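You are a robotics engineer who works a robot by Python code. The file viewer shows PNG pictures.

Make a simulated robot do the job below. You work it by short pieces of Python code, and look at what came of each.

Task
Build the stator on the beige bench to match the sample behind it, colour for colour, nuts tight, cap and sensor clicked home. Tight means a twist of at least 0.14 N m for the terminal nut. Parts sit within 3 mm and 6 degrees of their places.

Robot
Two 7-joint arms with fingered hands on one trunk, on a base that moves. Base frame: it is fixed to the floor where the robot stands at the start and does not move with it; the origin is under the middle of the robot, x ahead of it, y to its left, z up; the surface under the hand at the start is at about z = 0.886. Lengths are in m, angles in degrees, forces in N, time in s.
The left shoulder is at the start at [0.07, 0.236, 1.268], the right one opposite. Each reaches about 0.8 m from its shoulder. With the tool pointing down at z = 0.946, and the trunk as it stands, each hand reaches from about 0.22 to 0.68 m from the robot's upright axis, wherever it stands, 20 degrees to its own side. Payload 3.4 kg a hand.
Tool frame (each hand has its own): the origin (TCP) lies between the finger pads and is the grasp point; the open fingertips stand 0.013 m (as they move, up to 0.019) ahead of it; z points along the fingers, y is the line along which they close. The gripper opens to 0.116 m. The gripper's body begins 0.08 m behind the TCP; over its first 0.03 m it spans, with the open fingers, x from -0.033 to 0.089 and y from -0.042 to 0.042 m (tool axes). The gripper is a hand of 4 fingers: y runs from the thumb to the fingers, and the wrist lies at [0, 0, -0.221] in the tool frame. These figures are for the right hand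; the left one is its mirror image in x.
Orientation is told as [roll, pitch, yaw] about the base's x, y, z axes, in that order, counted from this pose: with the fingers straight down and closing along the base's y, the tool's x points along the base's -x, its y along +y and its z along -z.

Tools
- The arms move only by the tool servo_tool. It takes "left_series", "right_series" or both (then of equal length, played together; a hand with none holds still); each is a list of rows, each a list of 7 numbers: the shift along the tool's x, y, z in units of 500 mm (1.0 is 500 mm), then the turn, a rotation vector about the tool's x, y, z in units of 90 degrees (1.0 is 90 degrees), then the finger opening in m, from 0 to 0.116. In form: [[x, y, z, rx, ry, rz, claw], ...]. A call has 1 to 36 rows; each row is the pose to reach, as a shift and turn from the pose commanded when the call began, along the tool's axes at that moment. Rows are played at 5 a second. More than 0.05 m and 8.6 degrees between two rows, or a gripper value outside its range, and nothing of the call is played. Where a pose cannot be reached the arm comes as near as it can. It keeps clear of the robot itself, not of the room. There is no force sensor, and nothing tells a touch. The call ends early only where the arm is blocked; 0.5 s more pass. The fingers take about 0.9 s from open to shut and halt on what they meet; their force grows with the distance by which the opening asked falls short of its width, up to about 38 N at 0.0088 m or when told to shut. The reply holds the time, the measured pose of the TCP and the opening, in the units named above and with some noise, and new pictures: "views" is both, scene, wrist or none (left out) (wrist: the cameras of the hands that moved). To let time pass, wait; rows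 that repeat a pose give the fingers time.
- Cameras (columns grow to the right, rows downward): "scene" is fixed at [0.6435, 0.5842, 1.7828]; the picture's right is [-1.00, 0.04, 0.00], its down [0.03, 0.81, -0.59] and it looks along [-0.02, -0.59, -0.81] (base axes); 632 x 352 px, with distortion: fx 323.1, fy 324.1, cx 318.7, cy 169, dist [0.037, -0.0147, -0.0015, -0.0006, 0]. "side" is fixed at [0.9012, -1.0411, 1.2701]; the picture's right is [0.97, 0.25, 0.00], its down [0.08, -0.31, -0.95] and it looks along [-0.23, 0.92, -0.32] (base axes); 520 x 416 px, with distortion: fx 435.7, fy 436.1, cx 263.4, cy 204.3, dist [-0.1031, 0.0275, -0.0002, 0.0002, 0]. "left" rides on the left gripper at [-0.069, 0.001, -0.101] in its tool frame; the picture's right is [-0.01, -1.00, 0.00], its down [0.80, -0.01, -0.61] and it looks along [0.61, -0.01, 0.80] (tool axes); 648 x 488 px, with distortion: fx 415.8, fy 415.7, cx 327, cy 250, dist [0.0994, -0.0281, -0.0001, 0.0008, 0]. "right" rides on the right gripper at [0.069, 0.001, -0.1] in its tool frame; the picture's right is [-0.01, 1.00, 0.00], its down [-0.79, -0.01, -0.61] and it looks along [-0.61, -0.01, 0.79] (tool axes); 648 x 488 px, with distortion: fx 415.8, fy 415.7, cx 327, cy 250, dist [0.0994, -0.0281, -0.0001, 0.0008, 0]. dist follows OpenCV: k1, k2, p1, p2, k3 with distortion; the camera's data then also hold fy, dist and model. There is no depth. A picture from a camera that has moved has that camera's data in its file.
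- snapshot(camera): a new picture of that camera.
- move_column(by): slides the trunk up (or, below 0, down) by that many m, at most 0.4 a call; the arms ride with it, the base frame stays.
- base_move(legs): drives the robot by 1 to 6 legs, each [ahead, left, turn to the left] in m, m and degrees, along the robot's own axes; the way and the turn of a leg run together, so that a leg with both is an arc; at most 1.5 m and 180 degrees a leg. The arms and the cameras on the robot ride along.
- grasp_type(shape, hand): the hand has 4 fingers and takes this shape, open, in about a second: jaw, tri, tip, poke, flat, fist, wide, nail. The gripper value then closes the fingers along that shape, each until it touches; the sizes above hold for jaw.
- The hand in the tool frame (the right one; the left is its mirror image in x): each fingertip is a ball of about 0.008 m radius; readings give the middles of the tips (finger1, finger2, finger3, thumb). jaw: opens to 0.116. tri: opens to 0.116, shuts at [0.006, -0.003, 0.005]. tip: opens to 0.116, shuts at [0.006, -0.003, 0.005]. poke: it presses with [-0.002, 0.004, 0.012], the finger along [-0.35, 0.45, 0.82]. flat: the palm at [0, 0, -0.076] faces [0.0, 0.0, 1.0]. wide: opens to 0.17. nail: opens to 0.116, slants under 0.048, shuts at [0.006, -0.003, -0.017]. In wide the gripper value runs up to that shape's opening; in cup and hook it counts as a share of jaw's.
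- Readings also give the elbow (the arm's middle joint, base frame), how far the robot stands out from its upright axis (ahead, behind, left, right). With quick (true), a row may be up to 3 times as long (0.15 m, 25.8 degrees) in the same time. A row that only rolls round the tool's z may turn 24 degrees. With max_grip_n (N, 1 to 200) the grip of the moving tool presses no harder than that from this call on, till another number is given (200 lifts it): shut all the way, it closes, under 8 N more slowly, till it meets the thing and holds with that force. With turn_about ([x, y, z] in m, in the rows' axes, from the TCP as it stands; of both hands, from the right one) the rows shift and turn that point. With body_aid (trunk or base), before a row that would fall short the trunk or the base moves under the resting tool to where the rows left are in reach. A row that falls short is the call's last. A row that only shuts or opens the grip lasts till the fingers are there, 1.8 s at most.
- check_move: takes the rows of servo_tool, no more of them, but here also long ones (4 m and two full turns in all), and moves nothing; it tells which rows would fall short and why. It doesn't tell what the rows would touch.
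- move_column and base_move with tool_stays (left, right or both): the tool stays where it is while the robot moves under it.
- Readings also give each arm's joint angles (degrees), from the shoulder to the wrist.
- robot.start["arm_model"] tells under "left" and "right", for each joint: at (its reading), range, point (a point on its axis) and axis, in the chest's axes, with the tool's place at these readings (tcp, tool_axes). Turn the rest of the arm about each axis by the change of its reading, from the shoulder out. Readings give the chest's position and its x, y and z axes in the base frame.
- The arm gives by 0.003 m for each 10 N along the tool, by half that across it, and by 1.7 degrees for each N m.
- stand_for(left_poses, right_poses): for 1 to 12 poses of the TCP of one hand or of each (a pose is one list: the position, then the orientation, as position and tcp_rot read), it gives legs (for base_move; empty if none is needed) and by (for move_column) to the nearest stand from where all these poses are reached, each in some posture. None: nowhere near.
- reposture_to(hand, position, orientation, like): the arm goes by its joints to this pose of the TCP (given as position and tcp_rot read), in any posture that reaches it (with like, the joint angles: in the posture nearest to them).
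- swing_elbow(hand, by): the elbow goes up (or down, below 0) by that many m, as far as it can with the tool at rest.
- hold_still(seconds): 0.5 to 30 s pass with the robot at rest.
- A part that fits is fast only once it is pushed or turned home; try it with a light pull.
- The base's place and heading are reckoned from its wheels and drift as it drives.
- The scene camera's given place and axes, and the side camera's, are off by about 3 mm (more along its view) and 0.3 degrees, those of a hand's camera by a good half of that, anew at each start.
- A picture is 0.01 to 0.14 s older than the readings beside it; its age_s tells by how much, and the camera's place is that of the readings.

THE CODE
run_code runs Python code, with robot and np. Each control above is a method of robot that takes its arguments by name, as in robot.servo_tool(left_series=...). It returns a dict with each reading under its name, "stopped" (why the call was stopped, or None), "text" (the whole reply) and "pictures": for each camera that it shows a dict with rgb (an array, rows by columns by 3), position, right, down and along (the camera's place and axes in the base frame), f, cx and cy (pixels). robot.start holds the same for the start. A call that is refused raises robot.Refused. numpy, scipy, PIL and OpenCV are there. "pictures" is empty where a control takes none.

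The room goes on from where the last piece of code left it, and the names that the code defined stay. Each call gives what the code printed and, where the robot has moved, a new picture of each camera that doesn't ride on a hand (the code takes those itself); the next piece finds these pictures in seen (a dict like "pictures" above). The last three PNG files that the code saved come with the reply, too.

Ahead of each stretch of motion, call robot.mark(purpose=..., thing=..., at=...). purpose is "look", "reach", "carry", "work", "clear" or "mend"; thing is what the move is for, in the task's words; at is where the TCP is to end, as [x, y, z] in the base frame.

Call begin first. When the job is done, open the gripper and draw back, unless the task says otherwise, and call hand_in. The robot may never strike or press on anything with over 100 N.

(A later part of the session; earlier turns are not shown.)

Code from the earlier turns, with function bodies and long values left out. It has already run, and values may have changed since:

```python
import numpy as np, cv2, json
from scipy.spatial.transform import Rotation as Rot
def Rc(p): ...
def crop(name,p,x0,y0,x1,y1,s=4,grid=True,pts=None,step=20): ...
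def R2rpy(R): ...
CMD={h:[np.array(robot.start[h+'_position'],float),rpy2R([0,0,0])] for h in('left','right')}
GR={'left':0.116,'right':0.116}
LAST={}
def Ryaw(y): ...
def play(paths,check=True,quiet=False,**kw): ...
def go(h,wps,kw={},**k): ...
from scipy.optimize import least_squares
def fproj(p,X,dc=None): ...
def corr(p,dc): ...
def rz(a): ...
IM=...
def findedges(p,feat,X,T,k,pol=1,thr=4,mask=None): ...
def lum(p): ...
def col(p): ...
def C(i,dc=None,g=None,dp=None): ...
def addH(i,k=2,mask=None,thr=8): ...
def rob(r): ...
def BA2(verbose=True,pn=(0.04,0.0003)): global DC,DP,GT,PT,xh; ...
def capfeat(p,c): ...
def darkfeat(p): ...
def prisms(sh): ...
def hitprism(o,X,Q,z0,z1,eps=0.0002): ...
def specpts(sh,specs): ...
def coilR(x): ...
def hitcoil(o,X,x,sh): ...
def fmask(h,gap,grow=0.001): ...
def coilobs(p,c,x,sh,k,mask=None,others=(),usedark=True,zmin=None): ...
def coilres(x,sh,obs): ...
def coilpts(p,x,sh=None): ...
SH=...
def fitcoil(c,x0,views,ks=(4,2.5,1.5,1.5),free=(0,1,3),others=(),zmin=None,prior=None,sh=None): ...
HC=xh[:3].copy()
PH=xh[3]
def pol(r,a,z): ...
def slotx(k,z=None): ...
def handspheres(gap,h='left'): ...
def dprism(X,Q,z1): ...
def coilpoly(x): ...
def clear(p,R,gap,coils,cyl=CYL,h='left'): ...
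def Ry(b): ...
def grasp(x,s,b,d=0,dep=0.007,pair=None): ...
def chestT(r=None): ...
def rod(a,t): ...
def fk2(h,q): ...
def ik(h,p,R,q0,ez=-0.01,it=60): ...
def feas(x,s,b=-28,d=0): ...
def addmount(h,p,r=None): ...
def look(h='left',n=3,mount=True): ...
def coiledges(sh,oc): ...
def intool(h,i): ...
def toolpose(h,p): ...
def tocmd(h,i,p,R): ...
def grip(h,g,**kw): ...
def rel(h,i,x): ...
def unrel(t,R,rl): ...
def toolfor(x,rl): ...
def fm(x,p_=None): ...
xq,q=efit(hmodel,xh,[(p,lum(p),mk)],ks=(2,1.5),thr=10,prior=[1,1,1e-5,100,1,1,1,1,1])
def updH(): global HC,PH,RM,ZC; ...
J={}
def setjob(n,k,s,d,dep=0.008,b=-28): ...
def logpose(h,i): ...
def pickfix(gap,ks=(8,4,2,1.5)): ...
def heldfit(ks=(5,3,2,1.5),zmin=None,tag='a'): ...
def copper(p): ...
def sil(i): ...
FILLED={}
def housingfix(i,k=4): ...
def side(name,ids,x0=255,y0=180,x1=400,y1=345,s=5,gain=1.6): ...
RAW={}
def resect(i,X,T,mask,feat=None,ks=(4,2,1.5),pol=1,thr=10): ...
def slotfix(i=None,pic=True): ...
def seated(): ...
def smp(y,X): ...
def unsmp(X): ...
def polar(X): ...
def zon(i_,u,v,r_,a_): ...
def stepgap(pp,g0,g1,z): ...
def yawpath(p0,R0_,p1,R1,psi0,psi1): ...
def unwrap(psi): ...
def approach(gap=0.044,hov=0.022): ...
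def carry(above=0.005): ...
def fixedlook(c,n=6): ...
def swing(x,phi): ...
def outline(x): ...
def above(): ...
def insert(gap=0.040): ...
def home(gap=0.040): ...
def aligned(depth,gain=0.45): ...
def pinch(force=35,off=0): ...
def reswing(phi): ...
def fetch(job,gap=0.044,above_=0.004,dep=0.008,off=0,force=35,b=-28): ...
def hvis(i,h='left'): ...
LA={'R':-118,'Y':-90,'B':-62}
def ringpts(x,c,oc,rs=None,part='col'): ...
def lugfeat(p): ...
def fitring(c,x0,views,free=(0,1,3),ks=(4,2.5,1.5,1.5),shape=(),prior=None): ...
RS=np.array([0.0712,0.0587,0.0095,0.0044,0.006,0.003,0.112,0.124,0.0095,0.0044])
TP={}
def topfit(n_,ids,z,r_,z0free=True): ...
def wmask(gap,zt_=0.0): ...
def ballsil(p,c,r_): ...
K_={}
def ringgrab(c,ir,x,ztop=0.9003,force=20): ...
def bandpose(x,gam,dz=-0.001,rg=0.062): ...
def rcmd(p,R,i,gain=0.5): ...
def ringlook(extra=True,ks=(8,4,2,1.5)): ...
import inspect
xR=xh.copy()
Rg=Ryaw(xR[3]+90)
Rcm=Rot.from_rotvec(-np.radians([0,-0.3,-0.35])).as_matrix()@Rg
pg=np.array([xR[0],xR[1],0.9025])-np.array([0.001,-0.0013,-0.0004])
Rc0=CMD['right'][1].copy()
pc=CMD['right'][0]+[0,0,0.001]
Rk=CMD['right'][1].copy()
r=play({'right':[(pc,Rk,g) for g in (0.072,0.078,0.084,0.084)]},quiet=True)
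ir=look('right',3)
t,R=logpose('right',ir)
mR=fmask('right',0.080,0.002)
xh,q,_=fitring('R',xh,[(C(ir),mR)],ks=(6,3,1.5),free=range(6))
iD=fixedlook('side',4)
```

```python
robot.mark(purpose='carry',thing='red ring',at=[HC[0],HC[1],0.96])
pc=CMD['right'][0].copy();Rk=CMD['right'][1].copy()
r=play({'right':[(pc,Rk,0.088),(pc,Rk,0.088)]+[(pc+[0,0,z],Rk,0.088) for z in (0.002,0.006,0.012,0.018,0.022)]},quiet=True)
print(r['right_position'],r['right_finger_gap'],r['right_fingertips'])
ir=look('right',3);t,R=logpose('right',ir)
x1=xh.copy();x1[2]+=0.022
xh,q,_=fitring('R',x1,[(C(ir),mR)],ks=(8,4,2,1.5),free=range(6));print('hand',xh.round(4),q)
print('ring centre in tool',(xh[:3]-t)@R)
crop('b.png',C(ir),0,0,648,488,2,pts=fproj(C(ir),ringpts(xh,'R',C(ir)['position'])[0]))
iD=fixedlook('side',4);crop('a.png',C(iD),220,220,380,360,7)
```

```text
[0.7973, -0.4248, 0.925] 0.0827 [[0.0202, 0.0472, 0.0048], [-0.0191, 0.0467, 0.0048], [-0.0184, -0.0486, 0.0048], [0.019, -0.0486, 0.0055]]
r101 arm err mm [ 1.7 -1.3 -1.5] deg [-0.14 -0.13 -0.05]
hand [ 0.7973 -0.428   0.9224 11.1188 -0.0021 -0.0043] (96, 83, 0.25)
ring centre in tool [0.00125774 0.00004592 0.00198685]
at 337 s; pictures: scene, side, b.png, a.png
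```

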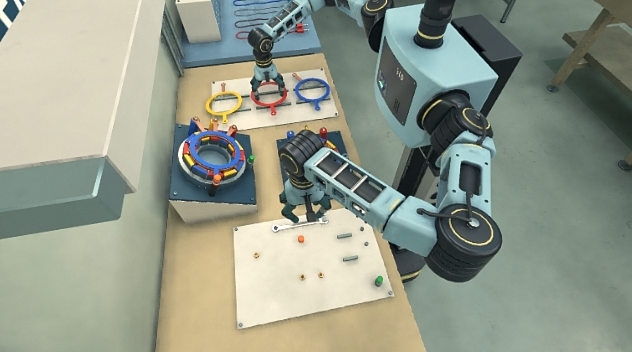

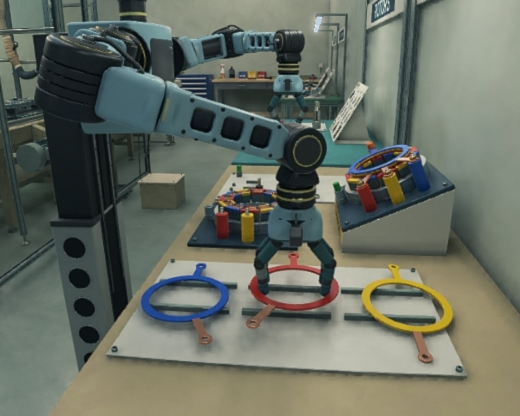

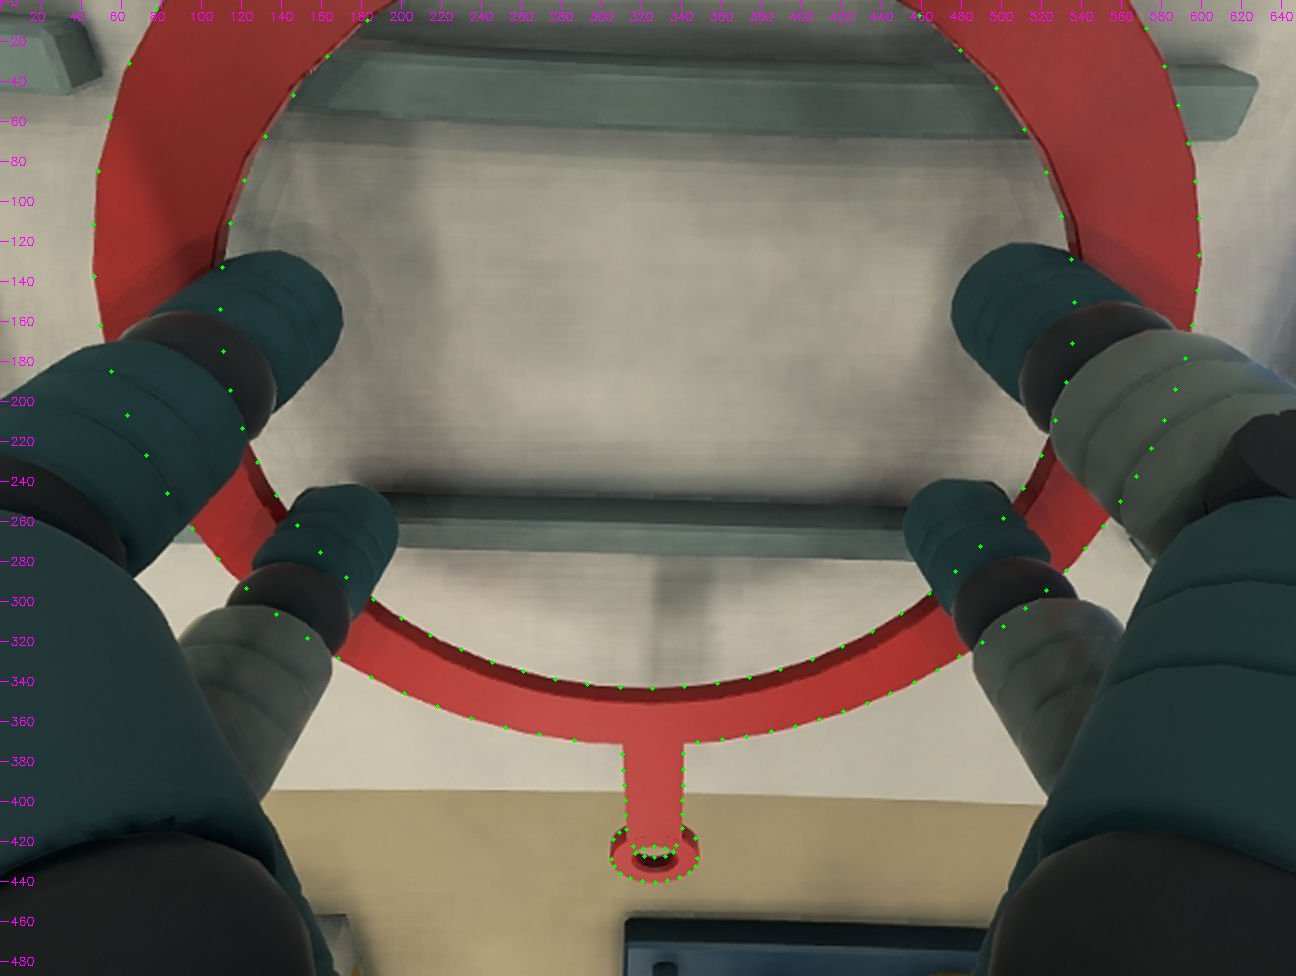

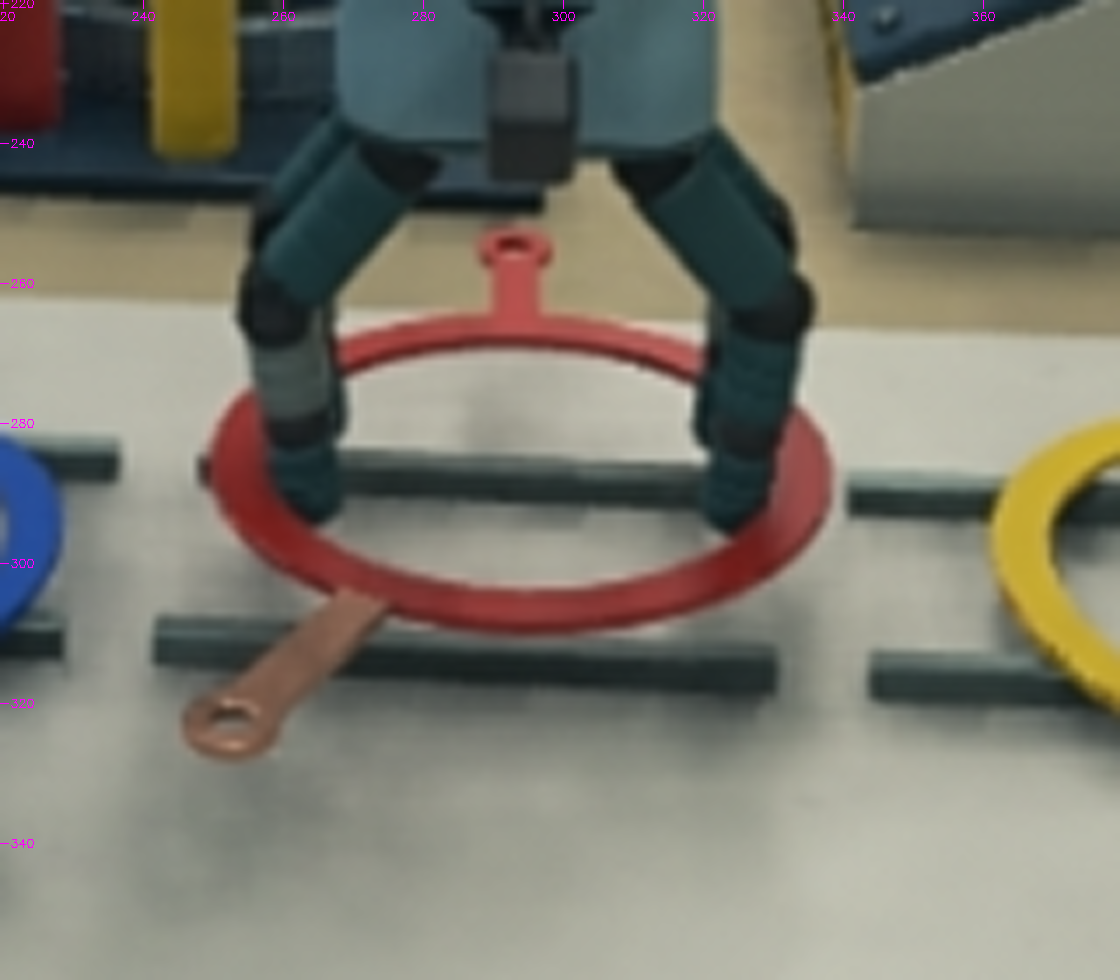

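```python
xring=xh.copy()
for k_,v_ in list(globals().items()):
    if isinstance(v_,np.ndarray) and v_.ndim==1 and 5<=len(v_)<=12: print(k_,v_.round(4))
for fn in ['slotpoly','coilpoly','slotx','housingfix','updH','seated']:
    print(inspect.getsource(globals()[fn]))
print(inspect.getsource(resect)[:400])
print(FILLED[0],J.keys())
```

```text
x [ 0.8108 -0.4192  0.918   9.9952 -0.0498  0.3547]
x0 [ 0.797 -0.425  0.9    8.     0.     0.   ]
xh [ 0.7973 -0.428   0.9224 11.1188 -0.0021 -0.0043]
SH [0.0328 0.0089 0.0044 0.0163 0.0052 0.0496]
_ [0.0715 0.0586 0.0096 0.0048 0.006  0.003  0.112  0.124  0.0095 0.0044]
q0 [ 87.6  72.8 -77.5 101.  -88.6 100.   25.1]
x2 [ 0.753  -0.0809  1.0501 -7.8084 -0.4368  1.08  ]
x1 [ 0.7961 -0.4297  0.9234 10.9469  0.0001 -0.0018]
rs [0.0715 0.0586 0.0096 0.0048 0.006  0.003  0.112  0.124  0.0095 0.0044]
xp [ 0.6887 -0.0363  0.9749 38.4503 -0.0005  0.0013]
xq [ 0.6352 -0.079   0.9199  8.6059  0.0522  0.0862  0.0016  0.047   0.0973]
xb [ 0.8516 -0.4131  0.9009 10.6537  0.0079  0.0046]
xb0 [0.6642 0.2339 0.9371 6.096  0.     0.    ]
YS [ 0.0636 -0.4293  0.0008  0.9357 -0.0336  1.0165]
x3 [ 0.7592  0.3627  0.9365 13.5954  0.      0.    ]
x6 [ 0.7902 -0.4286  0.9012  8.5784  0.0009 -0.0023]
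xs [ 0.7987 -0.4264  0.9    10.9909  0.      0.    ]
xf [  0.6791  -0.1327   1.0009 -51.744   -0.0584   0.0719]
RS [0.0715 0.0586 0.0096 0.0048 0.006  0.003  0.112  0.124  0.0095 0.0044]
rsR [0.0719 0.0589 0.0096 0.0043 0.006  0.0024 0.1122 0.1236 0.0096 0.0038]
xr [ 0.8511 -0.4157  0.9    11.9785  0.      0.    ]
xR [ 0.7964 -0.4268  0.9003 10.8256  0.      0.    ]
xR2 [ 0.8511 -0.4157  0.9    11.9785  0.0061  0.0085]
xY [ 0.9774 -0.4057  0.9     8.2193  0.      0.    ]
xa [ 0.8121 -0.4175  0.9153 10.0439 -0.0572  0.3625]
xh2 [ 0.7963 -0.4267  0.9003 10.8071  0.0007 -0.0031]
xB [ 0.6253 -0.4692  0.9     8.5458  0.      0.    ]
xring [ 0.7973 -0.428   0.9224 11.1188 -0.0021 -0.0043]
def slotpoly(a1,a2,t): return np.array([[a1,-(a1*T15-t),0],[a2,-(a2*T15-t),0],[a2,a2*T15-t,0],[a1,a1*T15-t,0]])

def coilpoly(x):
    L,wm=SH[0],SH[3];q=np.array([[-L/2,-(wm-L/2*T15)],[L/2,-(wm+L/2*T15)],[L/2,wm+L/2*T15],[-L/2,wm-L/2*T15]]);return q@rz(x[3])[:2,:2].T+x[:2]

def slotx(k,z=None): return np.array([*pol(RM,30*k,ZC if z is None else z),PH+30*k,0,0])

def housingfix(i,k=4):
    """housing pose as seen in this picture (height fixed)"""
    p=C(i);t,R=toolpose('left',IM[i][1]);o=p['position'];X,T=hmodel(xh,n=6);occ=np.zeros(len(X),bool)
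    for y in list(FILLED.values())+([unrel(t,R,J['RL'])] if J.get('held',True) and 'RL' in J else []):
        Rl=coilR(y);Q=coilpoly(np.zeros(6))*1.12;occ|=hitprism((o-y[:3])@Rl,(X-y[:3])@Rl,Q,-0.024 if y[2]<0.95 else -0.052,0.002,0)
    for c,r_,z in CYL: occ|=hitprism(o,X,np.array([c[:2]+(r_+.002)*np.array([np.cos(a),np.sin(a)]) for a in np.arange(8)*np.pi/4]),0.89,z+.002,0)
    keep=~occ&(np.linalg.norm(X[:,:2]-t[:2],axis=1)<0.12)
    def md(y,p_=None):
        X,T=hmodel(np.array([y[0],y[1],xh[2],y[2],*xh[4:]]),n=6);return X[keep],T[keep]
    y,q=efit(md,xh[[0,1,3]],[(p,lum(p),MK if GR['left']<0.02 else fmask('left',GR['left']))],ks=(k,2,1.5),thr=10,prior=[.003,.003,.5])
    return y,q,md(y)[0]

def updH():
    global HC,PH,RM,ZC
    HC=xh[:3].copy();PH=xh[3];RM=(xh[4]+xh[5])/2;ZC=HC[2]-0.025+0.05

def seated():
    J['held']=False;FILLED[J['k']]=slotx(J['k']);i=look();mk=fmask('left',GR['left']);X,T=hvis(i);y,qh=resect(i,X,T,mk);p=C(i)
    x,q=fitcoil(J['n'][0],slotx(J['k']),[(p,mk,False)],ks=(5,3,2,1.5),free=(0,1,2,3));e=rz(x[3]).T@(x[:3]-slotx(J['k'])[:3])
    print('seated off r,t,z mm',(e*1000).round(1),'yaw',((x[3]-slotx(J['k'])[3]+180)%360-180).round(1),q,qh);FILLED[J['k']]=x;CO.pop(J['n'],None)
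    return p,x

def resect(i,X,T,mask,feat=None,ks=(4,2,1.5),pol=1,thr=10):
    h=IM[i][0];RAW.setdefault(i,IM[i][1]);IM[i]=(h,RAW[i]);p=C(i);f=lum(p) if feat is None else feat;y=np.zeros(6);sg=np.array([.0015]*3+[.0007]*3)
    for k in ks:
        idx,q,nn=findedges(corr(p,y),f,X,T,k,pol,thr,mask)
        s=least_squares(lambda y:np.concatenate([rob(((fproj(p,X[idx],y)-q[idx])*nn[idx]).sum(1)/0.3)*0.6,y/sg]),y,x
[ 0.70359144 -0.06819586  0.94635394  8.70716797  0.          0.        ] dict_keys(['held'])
at 337 s; pictures: none, as the robot has not moved
```

```python
xh=xq.copy();xh[:3]=HC;xh[3]=PH;XH0=xh.copy()
K_['c']='R';K_['RL']=rel('right',ir,xring);K_['i']=ir;MR=fmask('right',0.080,0.002)
def ringcarry(zt=0.977):
    robot.mark(purpose='carry',thing={'R':'red','Y':'yellow','B':'blue'}[K_['c']]+' ring',at=[HC[0],HC[1],0.96])
    p,R=toolfor(np.array([HC[0],HC[1],zt,PH,0,0]),K_['RL']);p,R=rcmd(p,R,K_['i'],0.3);p0,Rs=CMD['right']
    u=(p-p0)*[1,1,0];u/=np.linalg.norm(u)
    go('right',[([p0[0]+u[0]*0.02,p0[1]+u[1]*0.02,0.997],Rs,None,0.025),([p[0],p[1],0.997],R,None,0.035),(p,R,None,0.012)],blend=0.03,ease=2,kw=dict(quiet=True))
ringcarry()
ir=look('right',4);logpose('right',ir);il=look('left',4);iD=fixedlook('side',6)
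crop('a.png',C(ir),0,0,648,488,2);crop('b.png',C(il),160,130,500,450,3);crop('c.png',C(iD),180,150,320,260,8)
```

```text
r103 arm err mm [ 1.1 -0.9 -2.6] deg [-0.22 -0.16 -0.28]
at 341 s; pictures: scene, side, a.png, b.png, c.png
```

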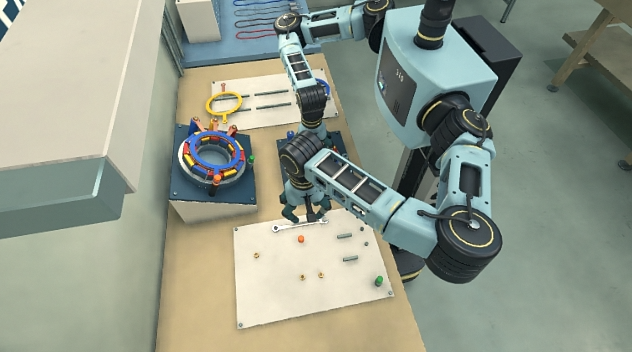

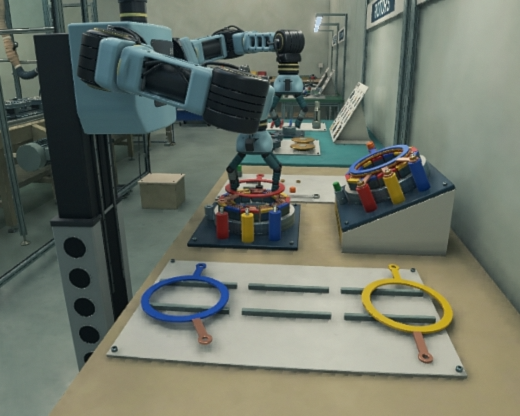

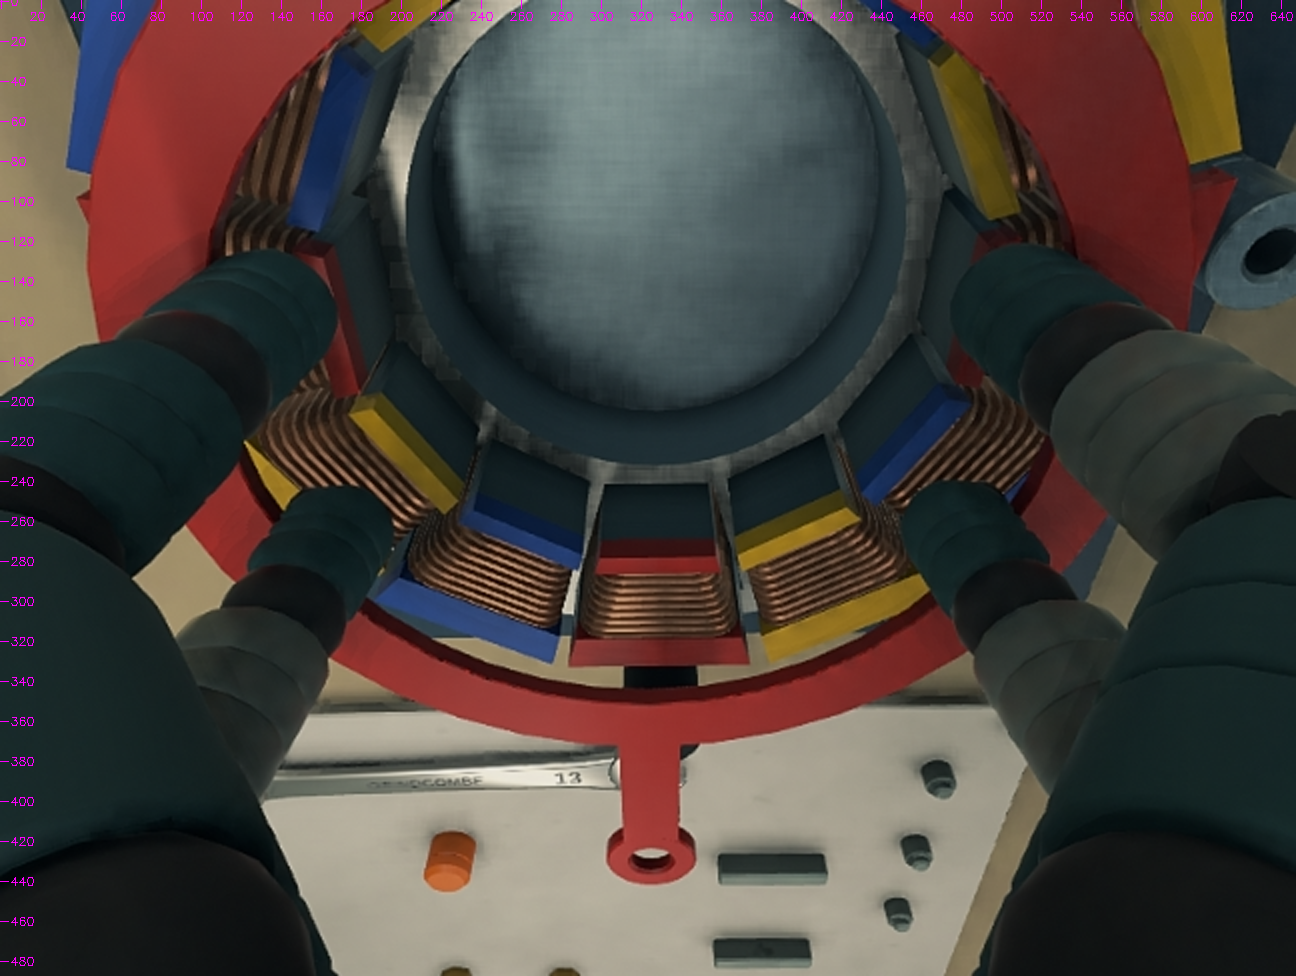

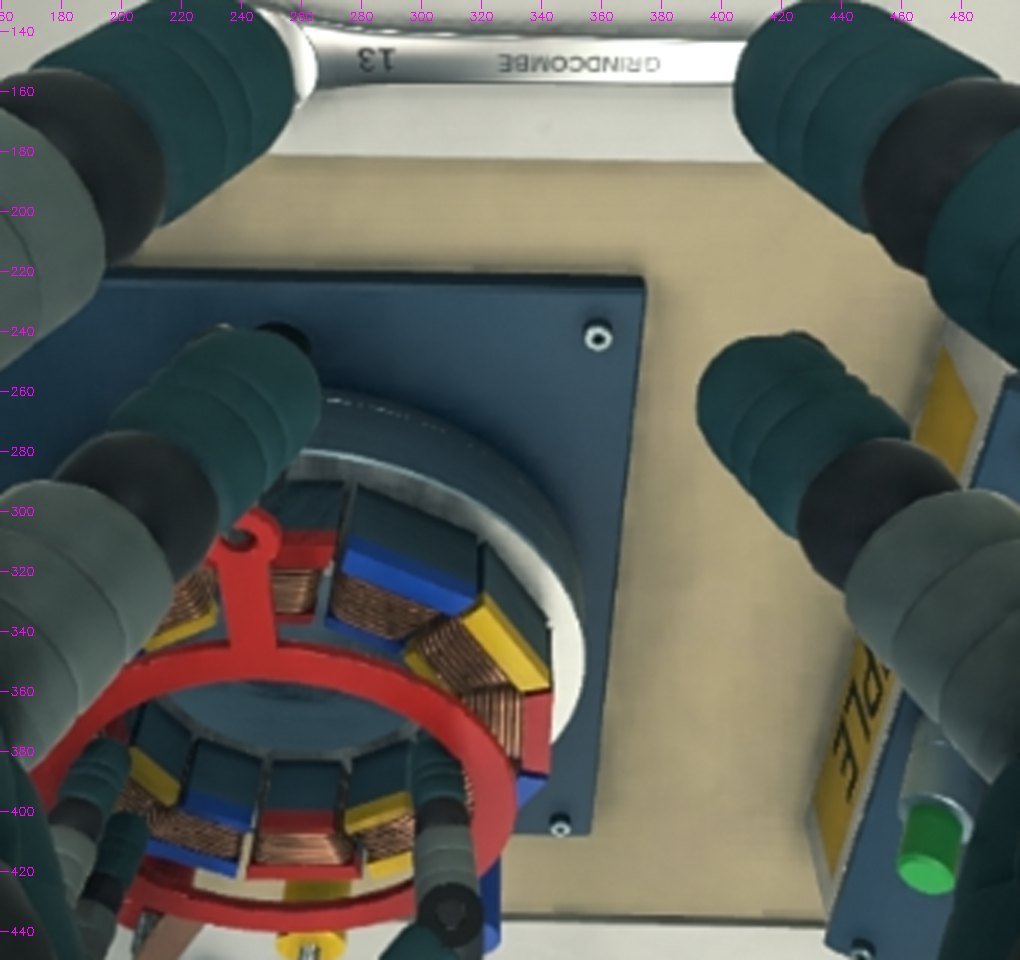

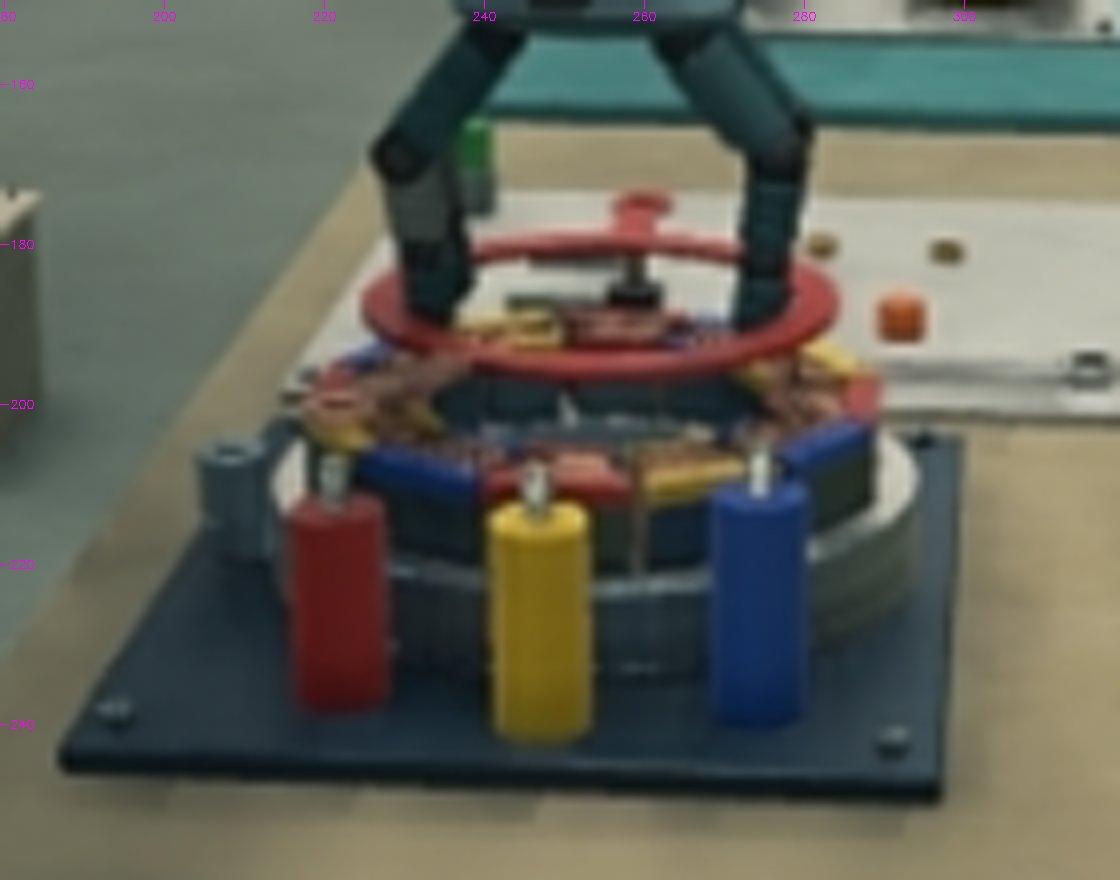

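```python
def ringmask(p,x,c,grow=0.002):
    m=np.zeros(p['rgb'].shape[:2],np.uint8);Rr=coilR(x)
    def poly(Q):
        Q=np.array([[a,b,z] for a,b in Q for z in(0.001,-0.005)])@Rr.T+x[:3];Y=(Q-p['position'])@Rc(p).T
        if Y[:,2].min()>0.01 and np.abs(Y[:,:2]/Y[:,2:]).max()<1.4: cv2.fillConvexPoly(m,cv2.convexHull(fproj(p,Q).round().astype(np.int32)),1)
    for a in range(0,360,6): poly([(r*np.cos(np.radians(b)),r*np.sin(np.radians(b))) for r in(0.0586-grow,0.0715+grow) for b in(a,a+6)])
    for a,L in((90,0.112),(LA[c],0.124)):
        M=rz(a)[:2,:2]
        for r in np.arange(0.07,L,0.01): poly([M@[r+u,v] for u in(0,0.01) for v in(-0.0065-grow,0.0065+grow)])
        poly([M@(np.array([L,0])+(0.0096+grow)*np.array([np.cos(b),np.sin(b)])) for b in np.arange(12)*np.pi/6])
    return m>0
def handmask(p,h,t,Rt,gap,grow=0.003):
    m=np.zeros(p['rgb'].shape[:2],np.uint8);P,rr=handspheres(gap,h);P=np.concatenate([P,[[0,0,-0.1],[0,0,-0.15],[0,0,-0.2]]]);rr=np.concatenate([rr,[.05,.05,.05]])
    for c,r in zip(P@Rt.T+t,rr):
        Y=(c-p['position'])@Rc(p).T
        if Y[2]>0.03 and np.abs(Y[:2]/Y[2]).max()<1.2: cv2.circle(m,tuple(fproj(p,c)[0].round().astype(int)),int((r+grow)*p['f']/Y[2]*1.15)+1,1,-1)
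    return m>0
def reg(i,mask,ks=(5,3,2,1.5),sg=(.002,.0015),extra=()):
    """camera pose of picture i from the housing and the seated coils"""
    h=IM[i][0];RAW.setdefault(i,IM[i][1]);IM[i]=(h,RAW[i]);p=C(i);y=np.zeros(6);sg=np.array([sg[0]]*3+[sg[1]]*3);o=p['position']
    cs=[slotx(k,0.9465) for k in range(12)];G=[]
    X,T=hvis(i,h);G.append((X,T,lum(p),10,1))
    for k,x in enumerate(cs):
        Rr=coilR(x);cap,dark=coiledges(SH,(o-x[:3])@Rr);X,T=specpts(SH,cap);X=X@Rr.T+x[:3];T=T@Rr.T;occ=np.zeros(len(X),bool)
        for x2 in cs: occ|=hitcoil(o,X,x2,SH)
        Y=(X-o)@Rc(p).T;occ|=(np.abs(Y[:,:2]/Y[:,2:]).max(1)>0.95)|(Y[:,2]<0.02)
        if (~occ).any(): G.append((X[~occ],T[~occ],capfeat(p,'RYB'[k%3]),18,1))
    for X,T in extra: G.append((X,T,col(p),10,1))
    for k in ks:
        pc=corr(p,y);ob=[]
        for X,T,f,thr,pl in G:
            if len(X):
                idx,q,nn=findedges(pc,f,X,T,k,pl,thr,mask);ob.append((X[idx],q[idx],nn[idx]))
        X,q,nn=[np.concatenate(a) for a in zip(*ob)]
        y=least_squares(lambda y:np.concatenate([rob(((fproj(p,X,y)-q)*nn).sum(1)/0.6)*0.6,y/sg]),y,x_scale=sg).x
    r=((fproj(p,X,y)-q)*nn).sum(1);IM[i]=(h,corr(RAW[i],y))
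    return (y*1000).round(1),(len(r),int((np.abs(r)<0.7).sum()),round(float(np.median(np.abs(r))),2)),X
def holes(x,c):
    Rr=coilR(x);e=x[:3]+Rr@[0,0.112,0];l=x[:3]+Rr@rz(LA[c])@[0.124,0,0]
    return ((e-pol(0.112,90,0.970))*1000).round(1),((l-pol(0.124,LA[c],TP[c][2]))*1000).round(1)
def ringmeas(ir,il=None,draw=True):
    c=K_['c'];IM[ir]=('right',RAW.get(ir,IM[ir][1]));t,Rt=toolpose('right',IM[ir][1]);xp=unrel(t,Rt,K_['RL'])
    x,q,_=fitring(c,xp,[(C(ir),MR)],ks=(5,3,1.5),free=range(6));rl=rel('right',ir,x);print('in hand',rl[0].round(4),q,'raw',x.round(4))
    old=np.zeros_like(MR)
    for c2,x2 in SEATED.items(): old|=ringmask(C(ir),x2,c2)
    y,q,X=reg(ir,MR|ringmask(C(ir),x,c)|old);t,Rt=toolpose('right',IM[ir][1]);x=unrel(t,Rt,rl);K_['RL']=rl;K_['i']=ir
    print('right',y,q,'\n ring',x.round(4),'eye,lug off',*holes(x,c))
    if draw: crop('a.png',C(ir),0,0,648,488,2,pts=fproj(C(ir),np.concatenate([X,ringpts(x,c,C(ir)['position'])[0]])))
    if il:
        ml=fmask('left',GR['left'],0.002)|handmask(C(il),'right',t,Rt,0.08);old=np.zeros_like(MR)
        for c2,x2 in SEATED.items(): old|=ringmask(C(il),x2,c2)
        y,q,X=reg(il,ml|ringmask(C(il),x,c)|old);xl,q2,_=fitring(c,x,[(C(il),ml)],ks=(4,2,1.5),free=range(6),prior=[.003,.003,.001,1,.005,.005])
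        print('left',y,q,q2,'\n ring',xl.round(4),'eye,lug off',*holes(xl,c))
        if draw: crop('b.png',C(il),160,250,380,488,5,pts=fproj(C(il),np.concatenate([X,ringpts(xl,c,C(il)['position'])[0],ringpts(xl,c,C(il)['position'],None,'lug')[0]])))
    K_['x']=x;return x
SEATED={}
xr_=ringmeas(ir,il)
print(polar(TP['pin']),polar(TP['R']),polar(TP['Y']),polar(TP['B']))
```

```text
in hand [ 0.0013 -0.0006  0.0019] (93, 74, 0.33) raw [ 0.6351 -0.0785  0.9748  8.2881  0.0009 -0.0016]
right [ 0.6 -2.1 -1.5 -1.4  3.3  1.1] (235, 128, 0.63) 
 ring [ 0.6364 -0.0751  0.9759  8.2816  0.0006 -0.0042] eye,lug off [1.8 4.1 5.9] [ 0.5  4.2 15.5]
left [-0.7 -1.1 -2.9  0.9 -1.4 -0.2] (251, 170, 0.47) (65, 55, 0.33) 
 ring [ 0.6367 -0.0714  0.9772  8.0632 -0.0014  0.0027] eye,lug off [2.5 7.8 7.1] [ 0.4  8.1 17.3]
[ 0.1115 89.9835  0.97  ] [   0.1243 -118.0095    0.9601] [  0.1247 -89.926    0.9636] [  0.1244 -61.9478   0.9683]
at 341 s; pictures: a.png, b.png
```

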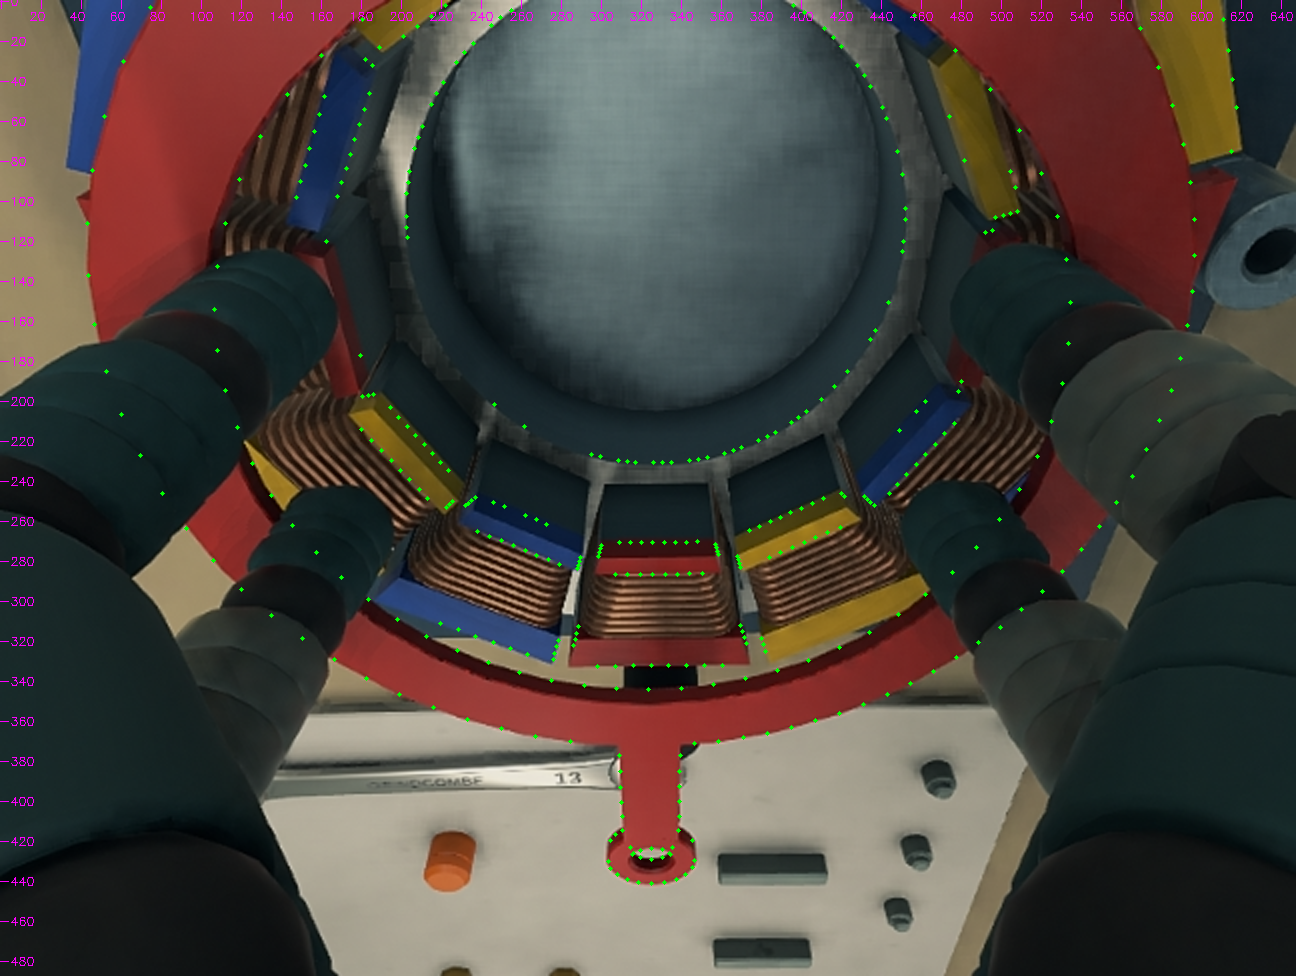

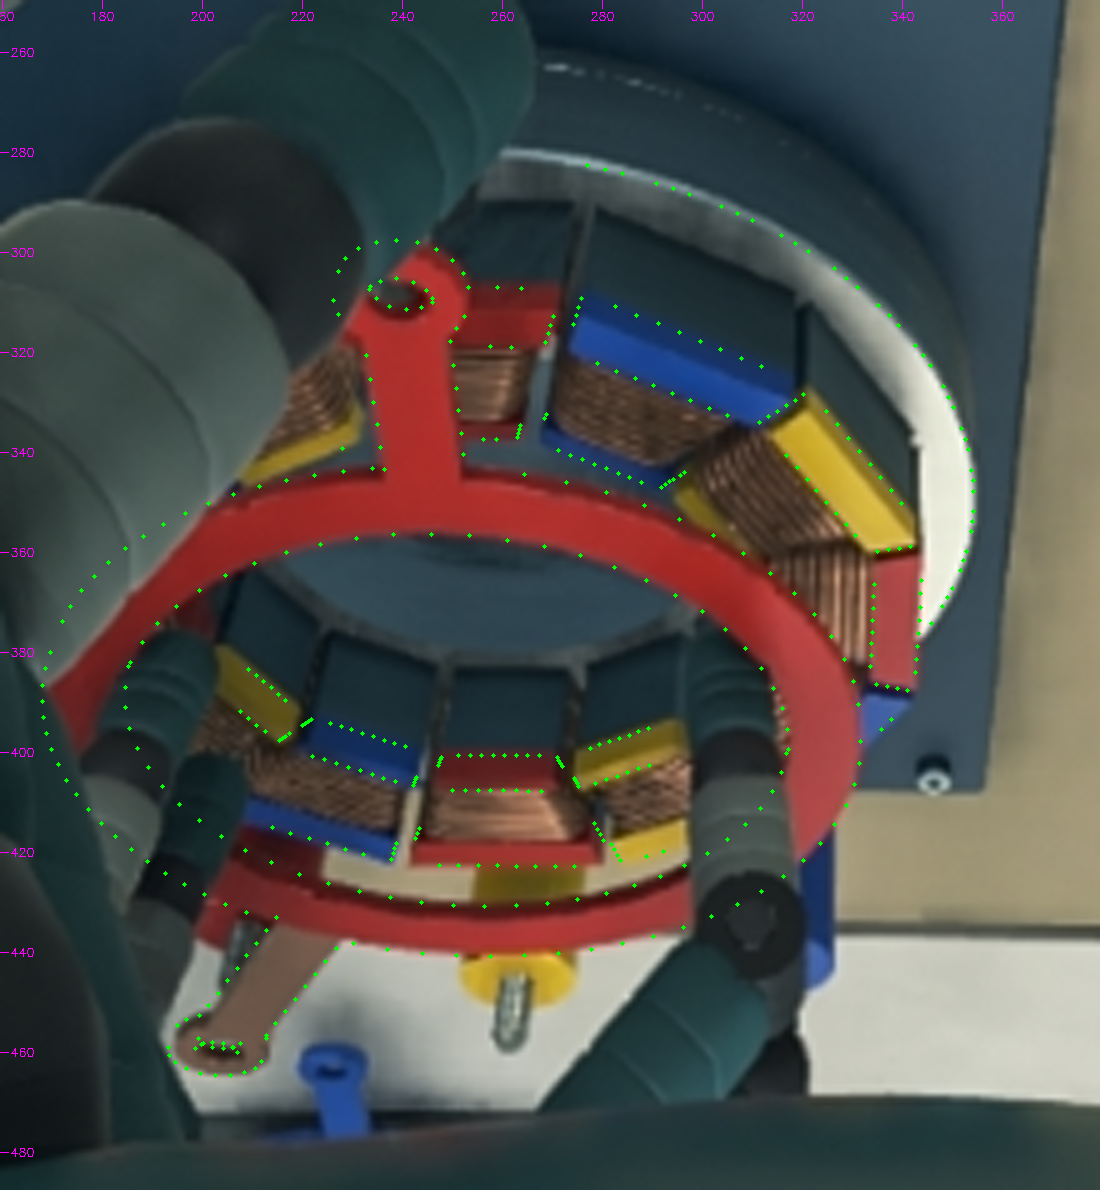

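```python
def ringjoint(ir,il,shape=(0,1,5)):
    c=K_['c'];t,Rt=toolpose('right',IM[ir][1]);ml=fmask('left',GR['left'],0.002)|handmask(C(il),'right',t,Rt,0.08)
    x,q,rs=fitring(c,K_['x'],[(C(ir),MR),(C(il),ml)],ks=(3,2,1.5),free=range(6),shape=shape);print('joint',x.round(4),q,rs.round(4),*holes(x,c));return x,rs
xj,rsj=ringjoint(ir,il)
xj2,rsj2=ringjoint(ir,il,(0,1,2,4,5,6,7,8))
```

```text
joint [ 0.6364 -0.0746  0.9749  8.3296  0.0044 -0.0006] (160, 125, 0.35) [0.0721 0.0591 0.0096 0.0048 0.006  0.0028 0.112  0.124  0.0095 0.0044] [1.8 4.5 5.4] [ 0.7  4.7 14.2]
joint [ 0.6364 -0.0745  0.975   8.3163  0.0004 -0.0018] (153, 130, 0.28) [   0.0721    0.0592    0.0097    0.0048    0.006     0.0029    0.1128 -168.7915 -168.277     0.0044] [1.8 4.7 5. ] [ 0.6  4.8 14.7]
at 341 s; pictures: none, as the robot has not moved
```

```python
RS[0]=0.072;RS[1]=0.059;RS[5]=0.003
def ringmove(x,zt,gain=1.0,v=0.006,gap=None):
    """move the commanded pose so that the ring, seen at x, comes to its place at height zt"""
    p0,Rs=CMD['right'];dR=Rot.from_rotvec([-x[4]*0.5*gain,-x[5]*0.5*gain,np.radians(PH-x[3])*gain]).as_matrix()
    dxy=np.array([HC[0]-x[0],HC[1]-x[1],0])*gain;dz=np.array([0,0,zt-x[2]])
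    w=[(p0+dxy+dz*0.1,dR@Rs,gap,v),(p0+dxy+dz,dR@Rs,gap,v)] if np.linalg.norm(dxy)>0.0006 and abs(dz[2])>0.002 else [(p0+dxy+dz,dR@Rs,gap,v)]
    return go('right',w,blend=0.001,kw=dict(quiet=True))
def ringsee(left=True):
    ir=look('right',4);logpose('right',ir);il=look('left',4) if left else None;x=ringmeas(ir,il);K_['il']=il
    if left: x,_=ringjoint(ir,il,());K_['x']=x
    return x
ringmove(xj,0.9745)
xr_=ringsee()
```

```text
r106 arm err mm [ 1.9 -0.2 -1.6] deg [-0.12 -0.07 -0.6 ]
in hand [ 0.0009 -0.0006  0.0027] (96, 80, 0.29) raw [ 0.6348 -0.0818  0.9745  8.2581  0.0051  0.0006]
right [ 0.8 -3.4 -2.2 -0.4  1.5  1.6] (254, 130, 0.65) 
 ring [ 0.6353 -0.0797  0.9741  8.2428  0.0049 -0.0035] eye,lug off [ 0.8 -0.5  4.6] [-0.7 -0.3 13.3]
left [-0.6 -1.  -2.4  0.9 -1.3 -0. ] (254, 177, 0.47) (70, 57, 0.32) 
 ring [ 0.6355 -0.0781  0.9752  7.8738  0.0017  0.0051] eye,lug off [1.7 1.2 5.4] [-1.2  1.5 15.1]
joint [ 0.6354 -0.0796  0.9742  8.3027  0.0031  0.0005] (163, 120, 0.4) [0.072  0.059  0.0096 0.0048 0.006  0.003  0.112  0.124  0.0095 0.0044] [ 0.8 -0.4  4.5] [-0.4 -0.3 13.7]
at 342 s; pictures: scene, side, a.png, b.png
```

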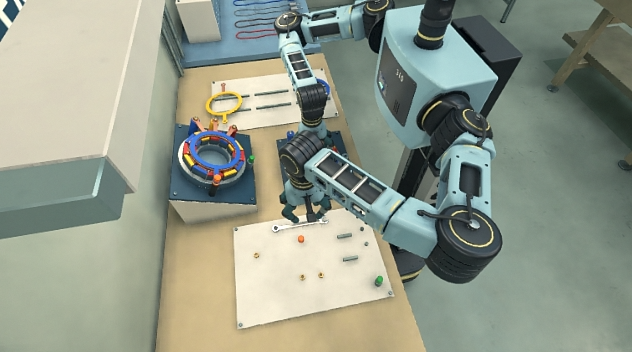

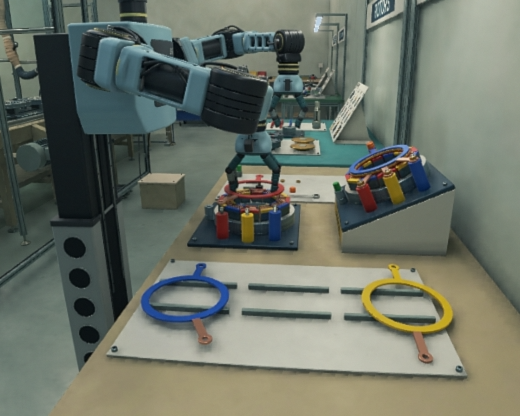

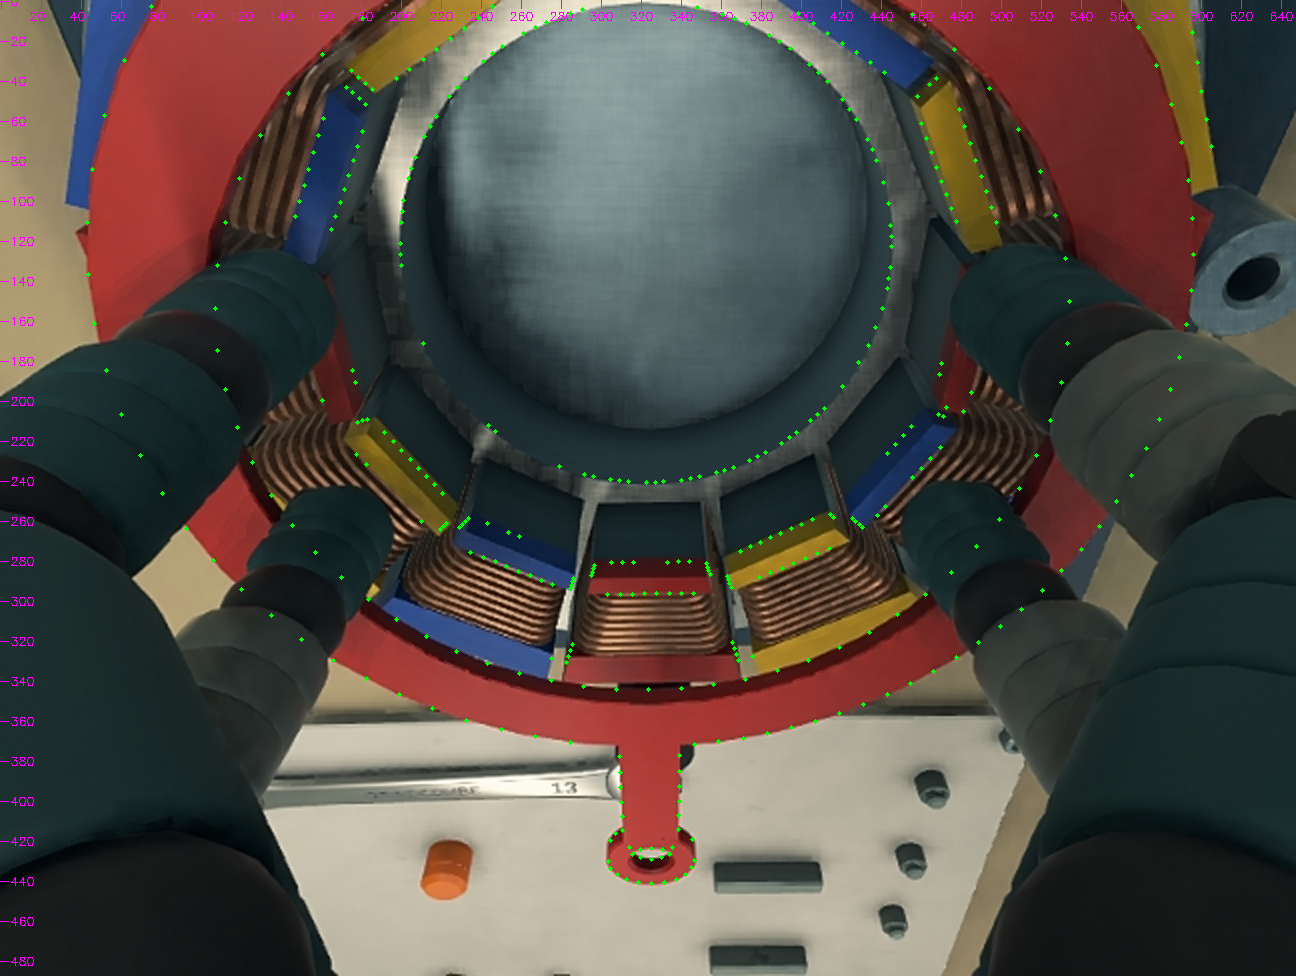

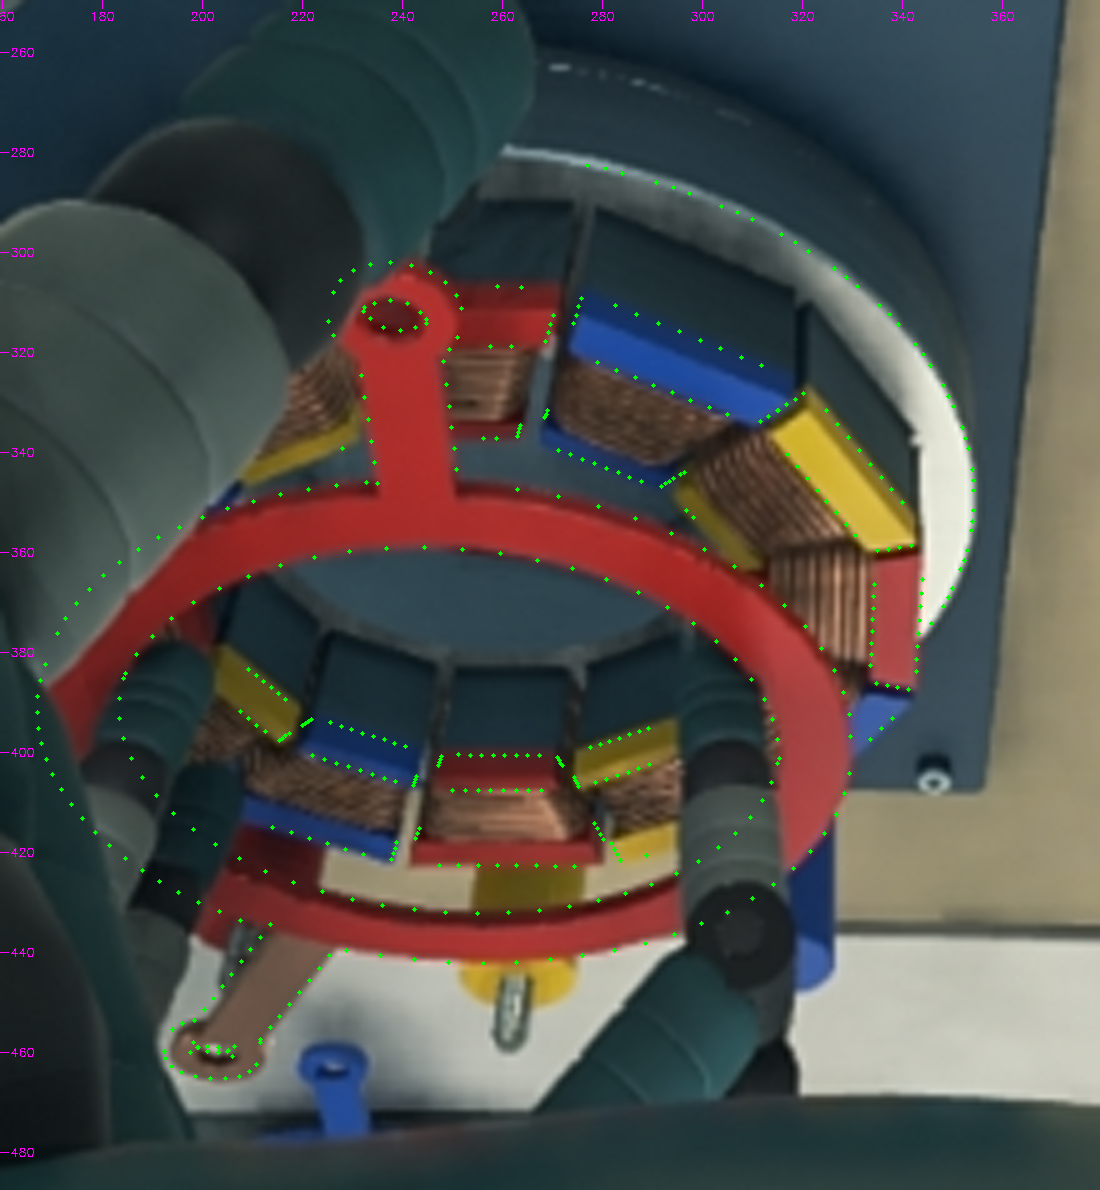

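```python
xa_=xr_.copy();xa_[3]=8.2;xa_[4:]=0
ringmove(xa_,0.9648,gain=0.8,v=0.004)
xr_=ringsee()
iD=fixedlook('side',6);crop('c.png',C(iD),200,160,300,240,10)
```

```text
r108 arm err mm [ 2.9  0.2 -2. ] deg [-0.06 -0.1  -0.42]
in hand [ 0.0009 -0.001   0.0029] (86, 67, 0.31) raw [ 0.6359 -0.081   0.9646  8.8426  0.0109  0.0032]
right [ 0.5 -2.2 -0.4  0.5  1.8 -0.1] (225, 114, 0.67) 
 ring [ 0.6355 -0.0797  0.9657  8.7836  0.0107  0.0011] eye,lug off [ 0.  -0.7 -3.1] [ 0.7 -0.8  4.3]
left [ 0.2 -0.5 -2.6  0.8 -1.   0. ] (202, 129, 0.48) (55, 50, 0.32) 
 ring [ 0.6359 -0.0786  0.9665  8.609   0.0043  0.0063] eye,lug off [ 0.7  0.4 -2.9] [0.7 0.4 6.1]
joint [ 0.6356 -0.0796  0.9658  8.8339  0.0074  0.0037] (142, 112, 0.32) [0.072  0.059  0.0096 0.0048 0.006  0.003  0.112  0.124  0.0095 0.0044] [ 0.  -0.6 -3.3] [ 0.9 -0.7  4.9]
at 343 s; pictures: scene, side, a.png, b.png, c.png
```

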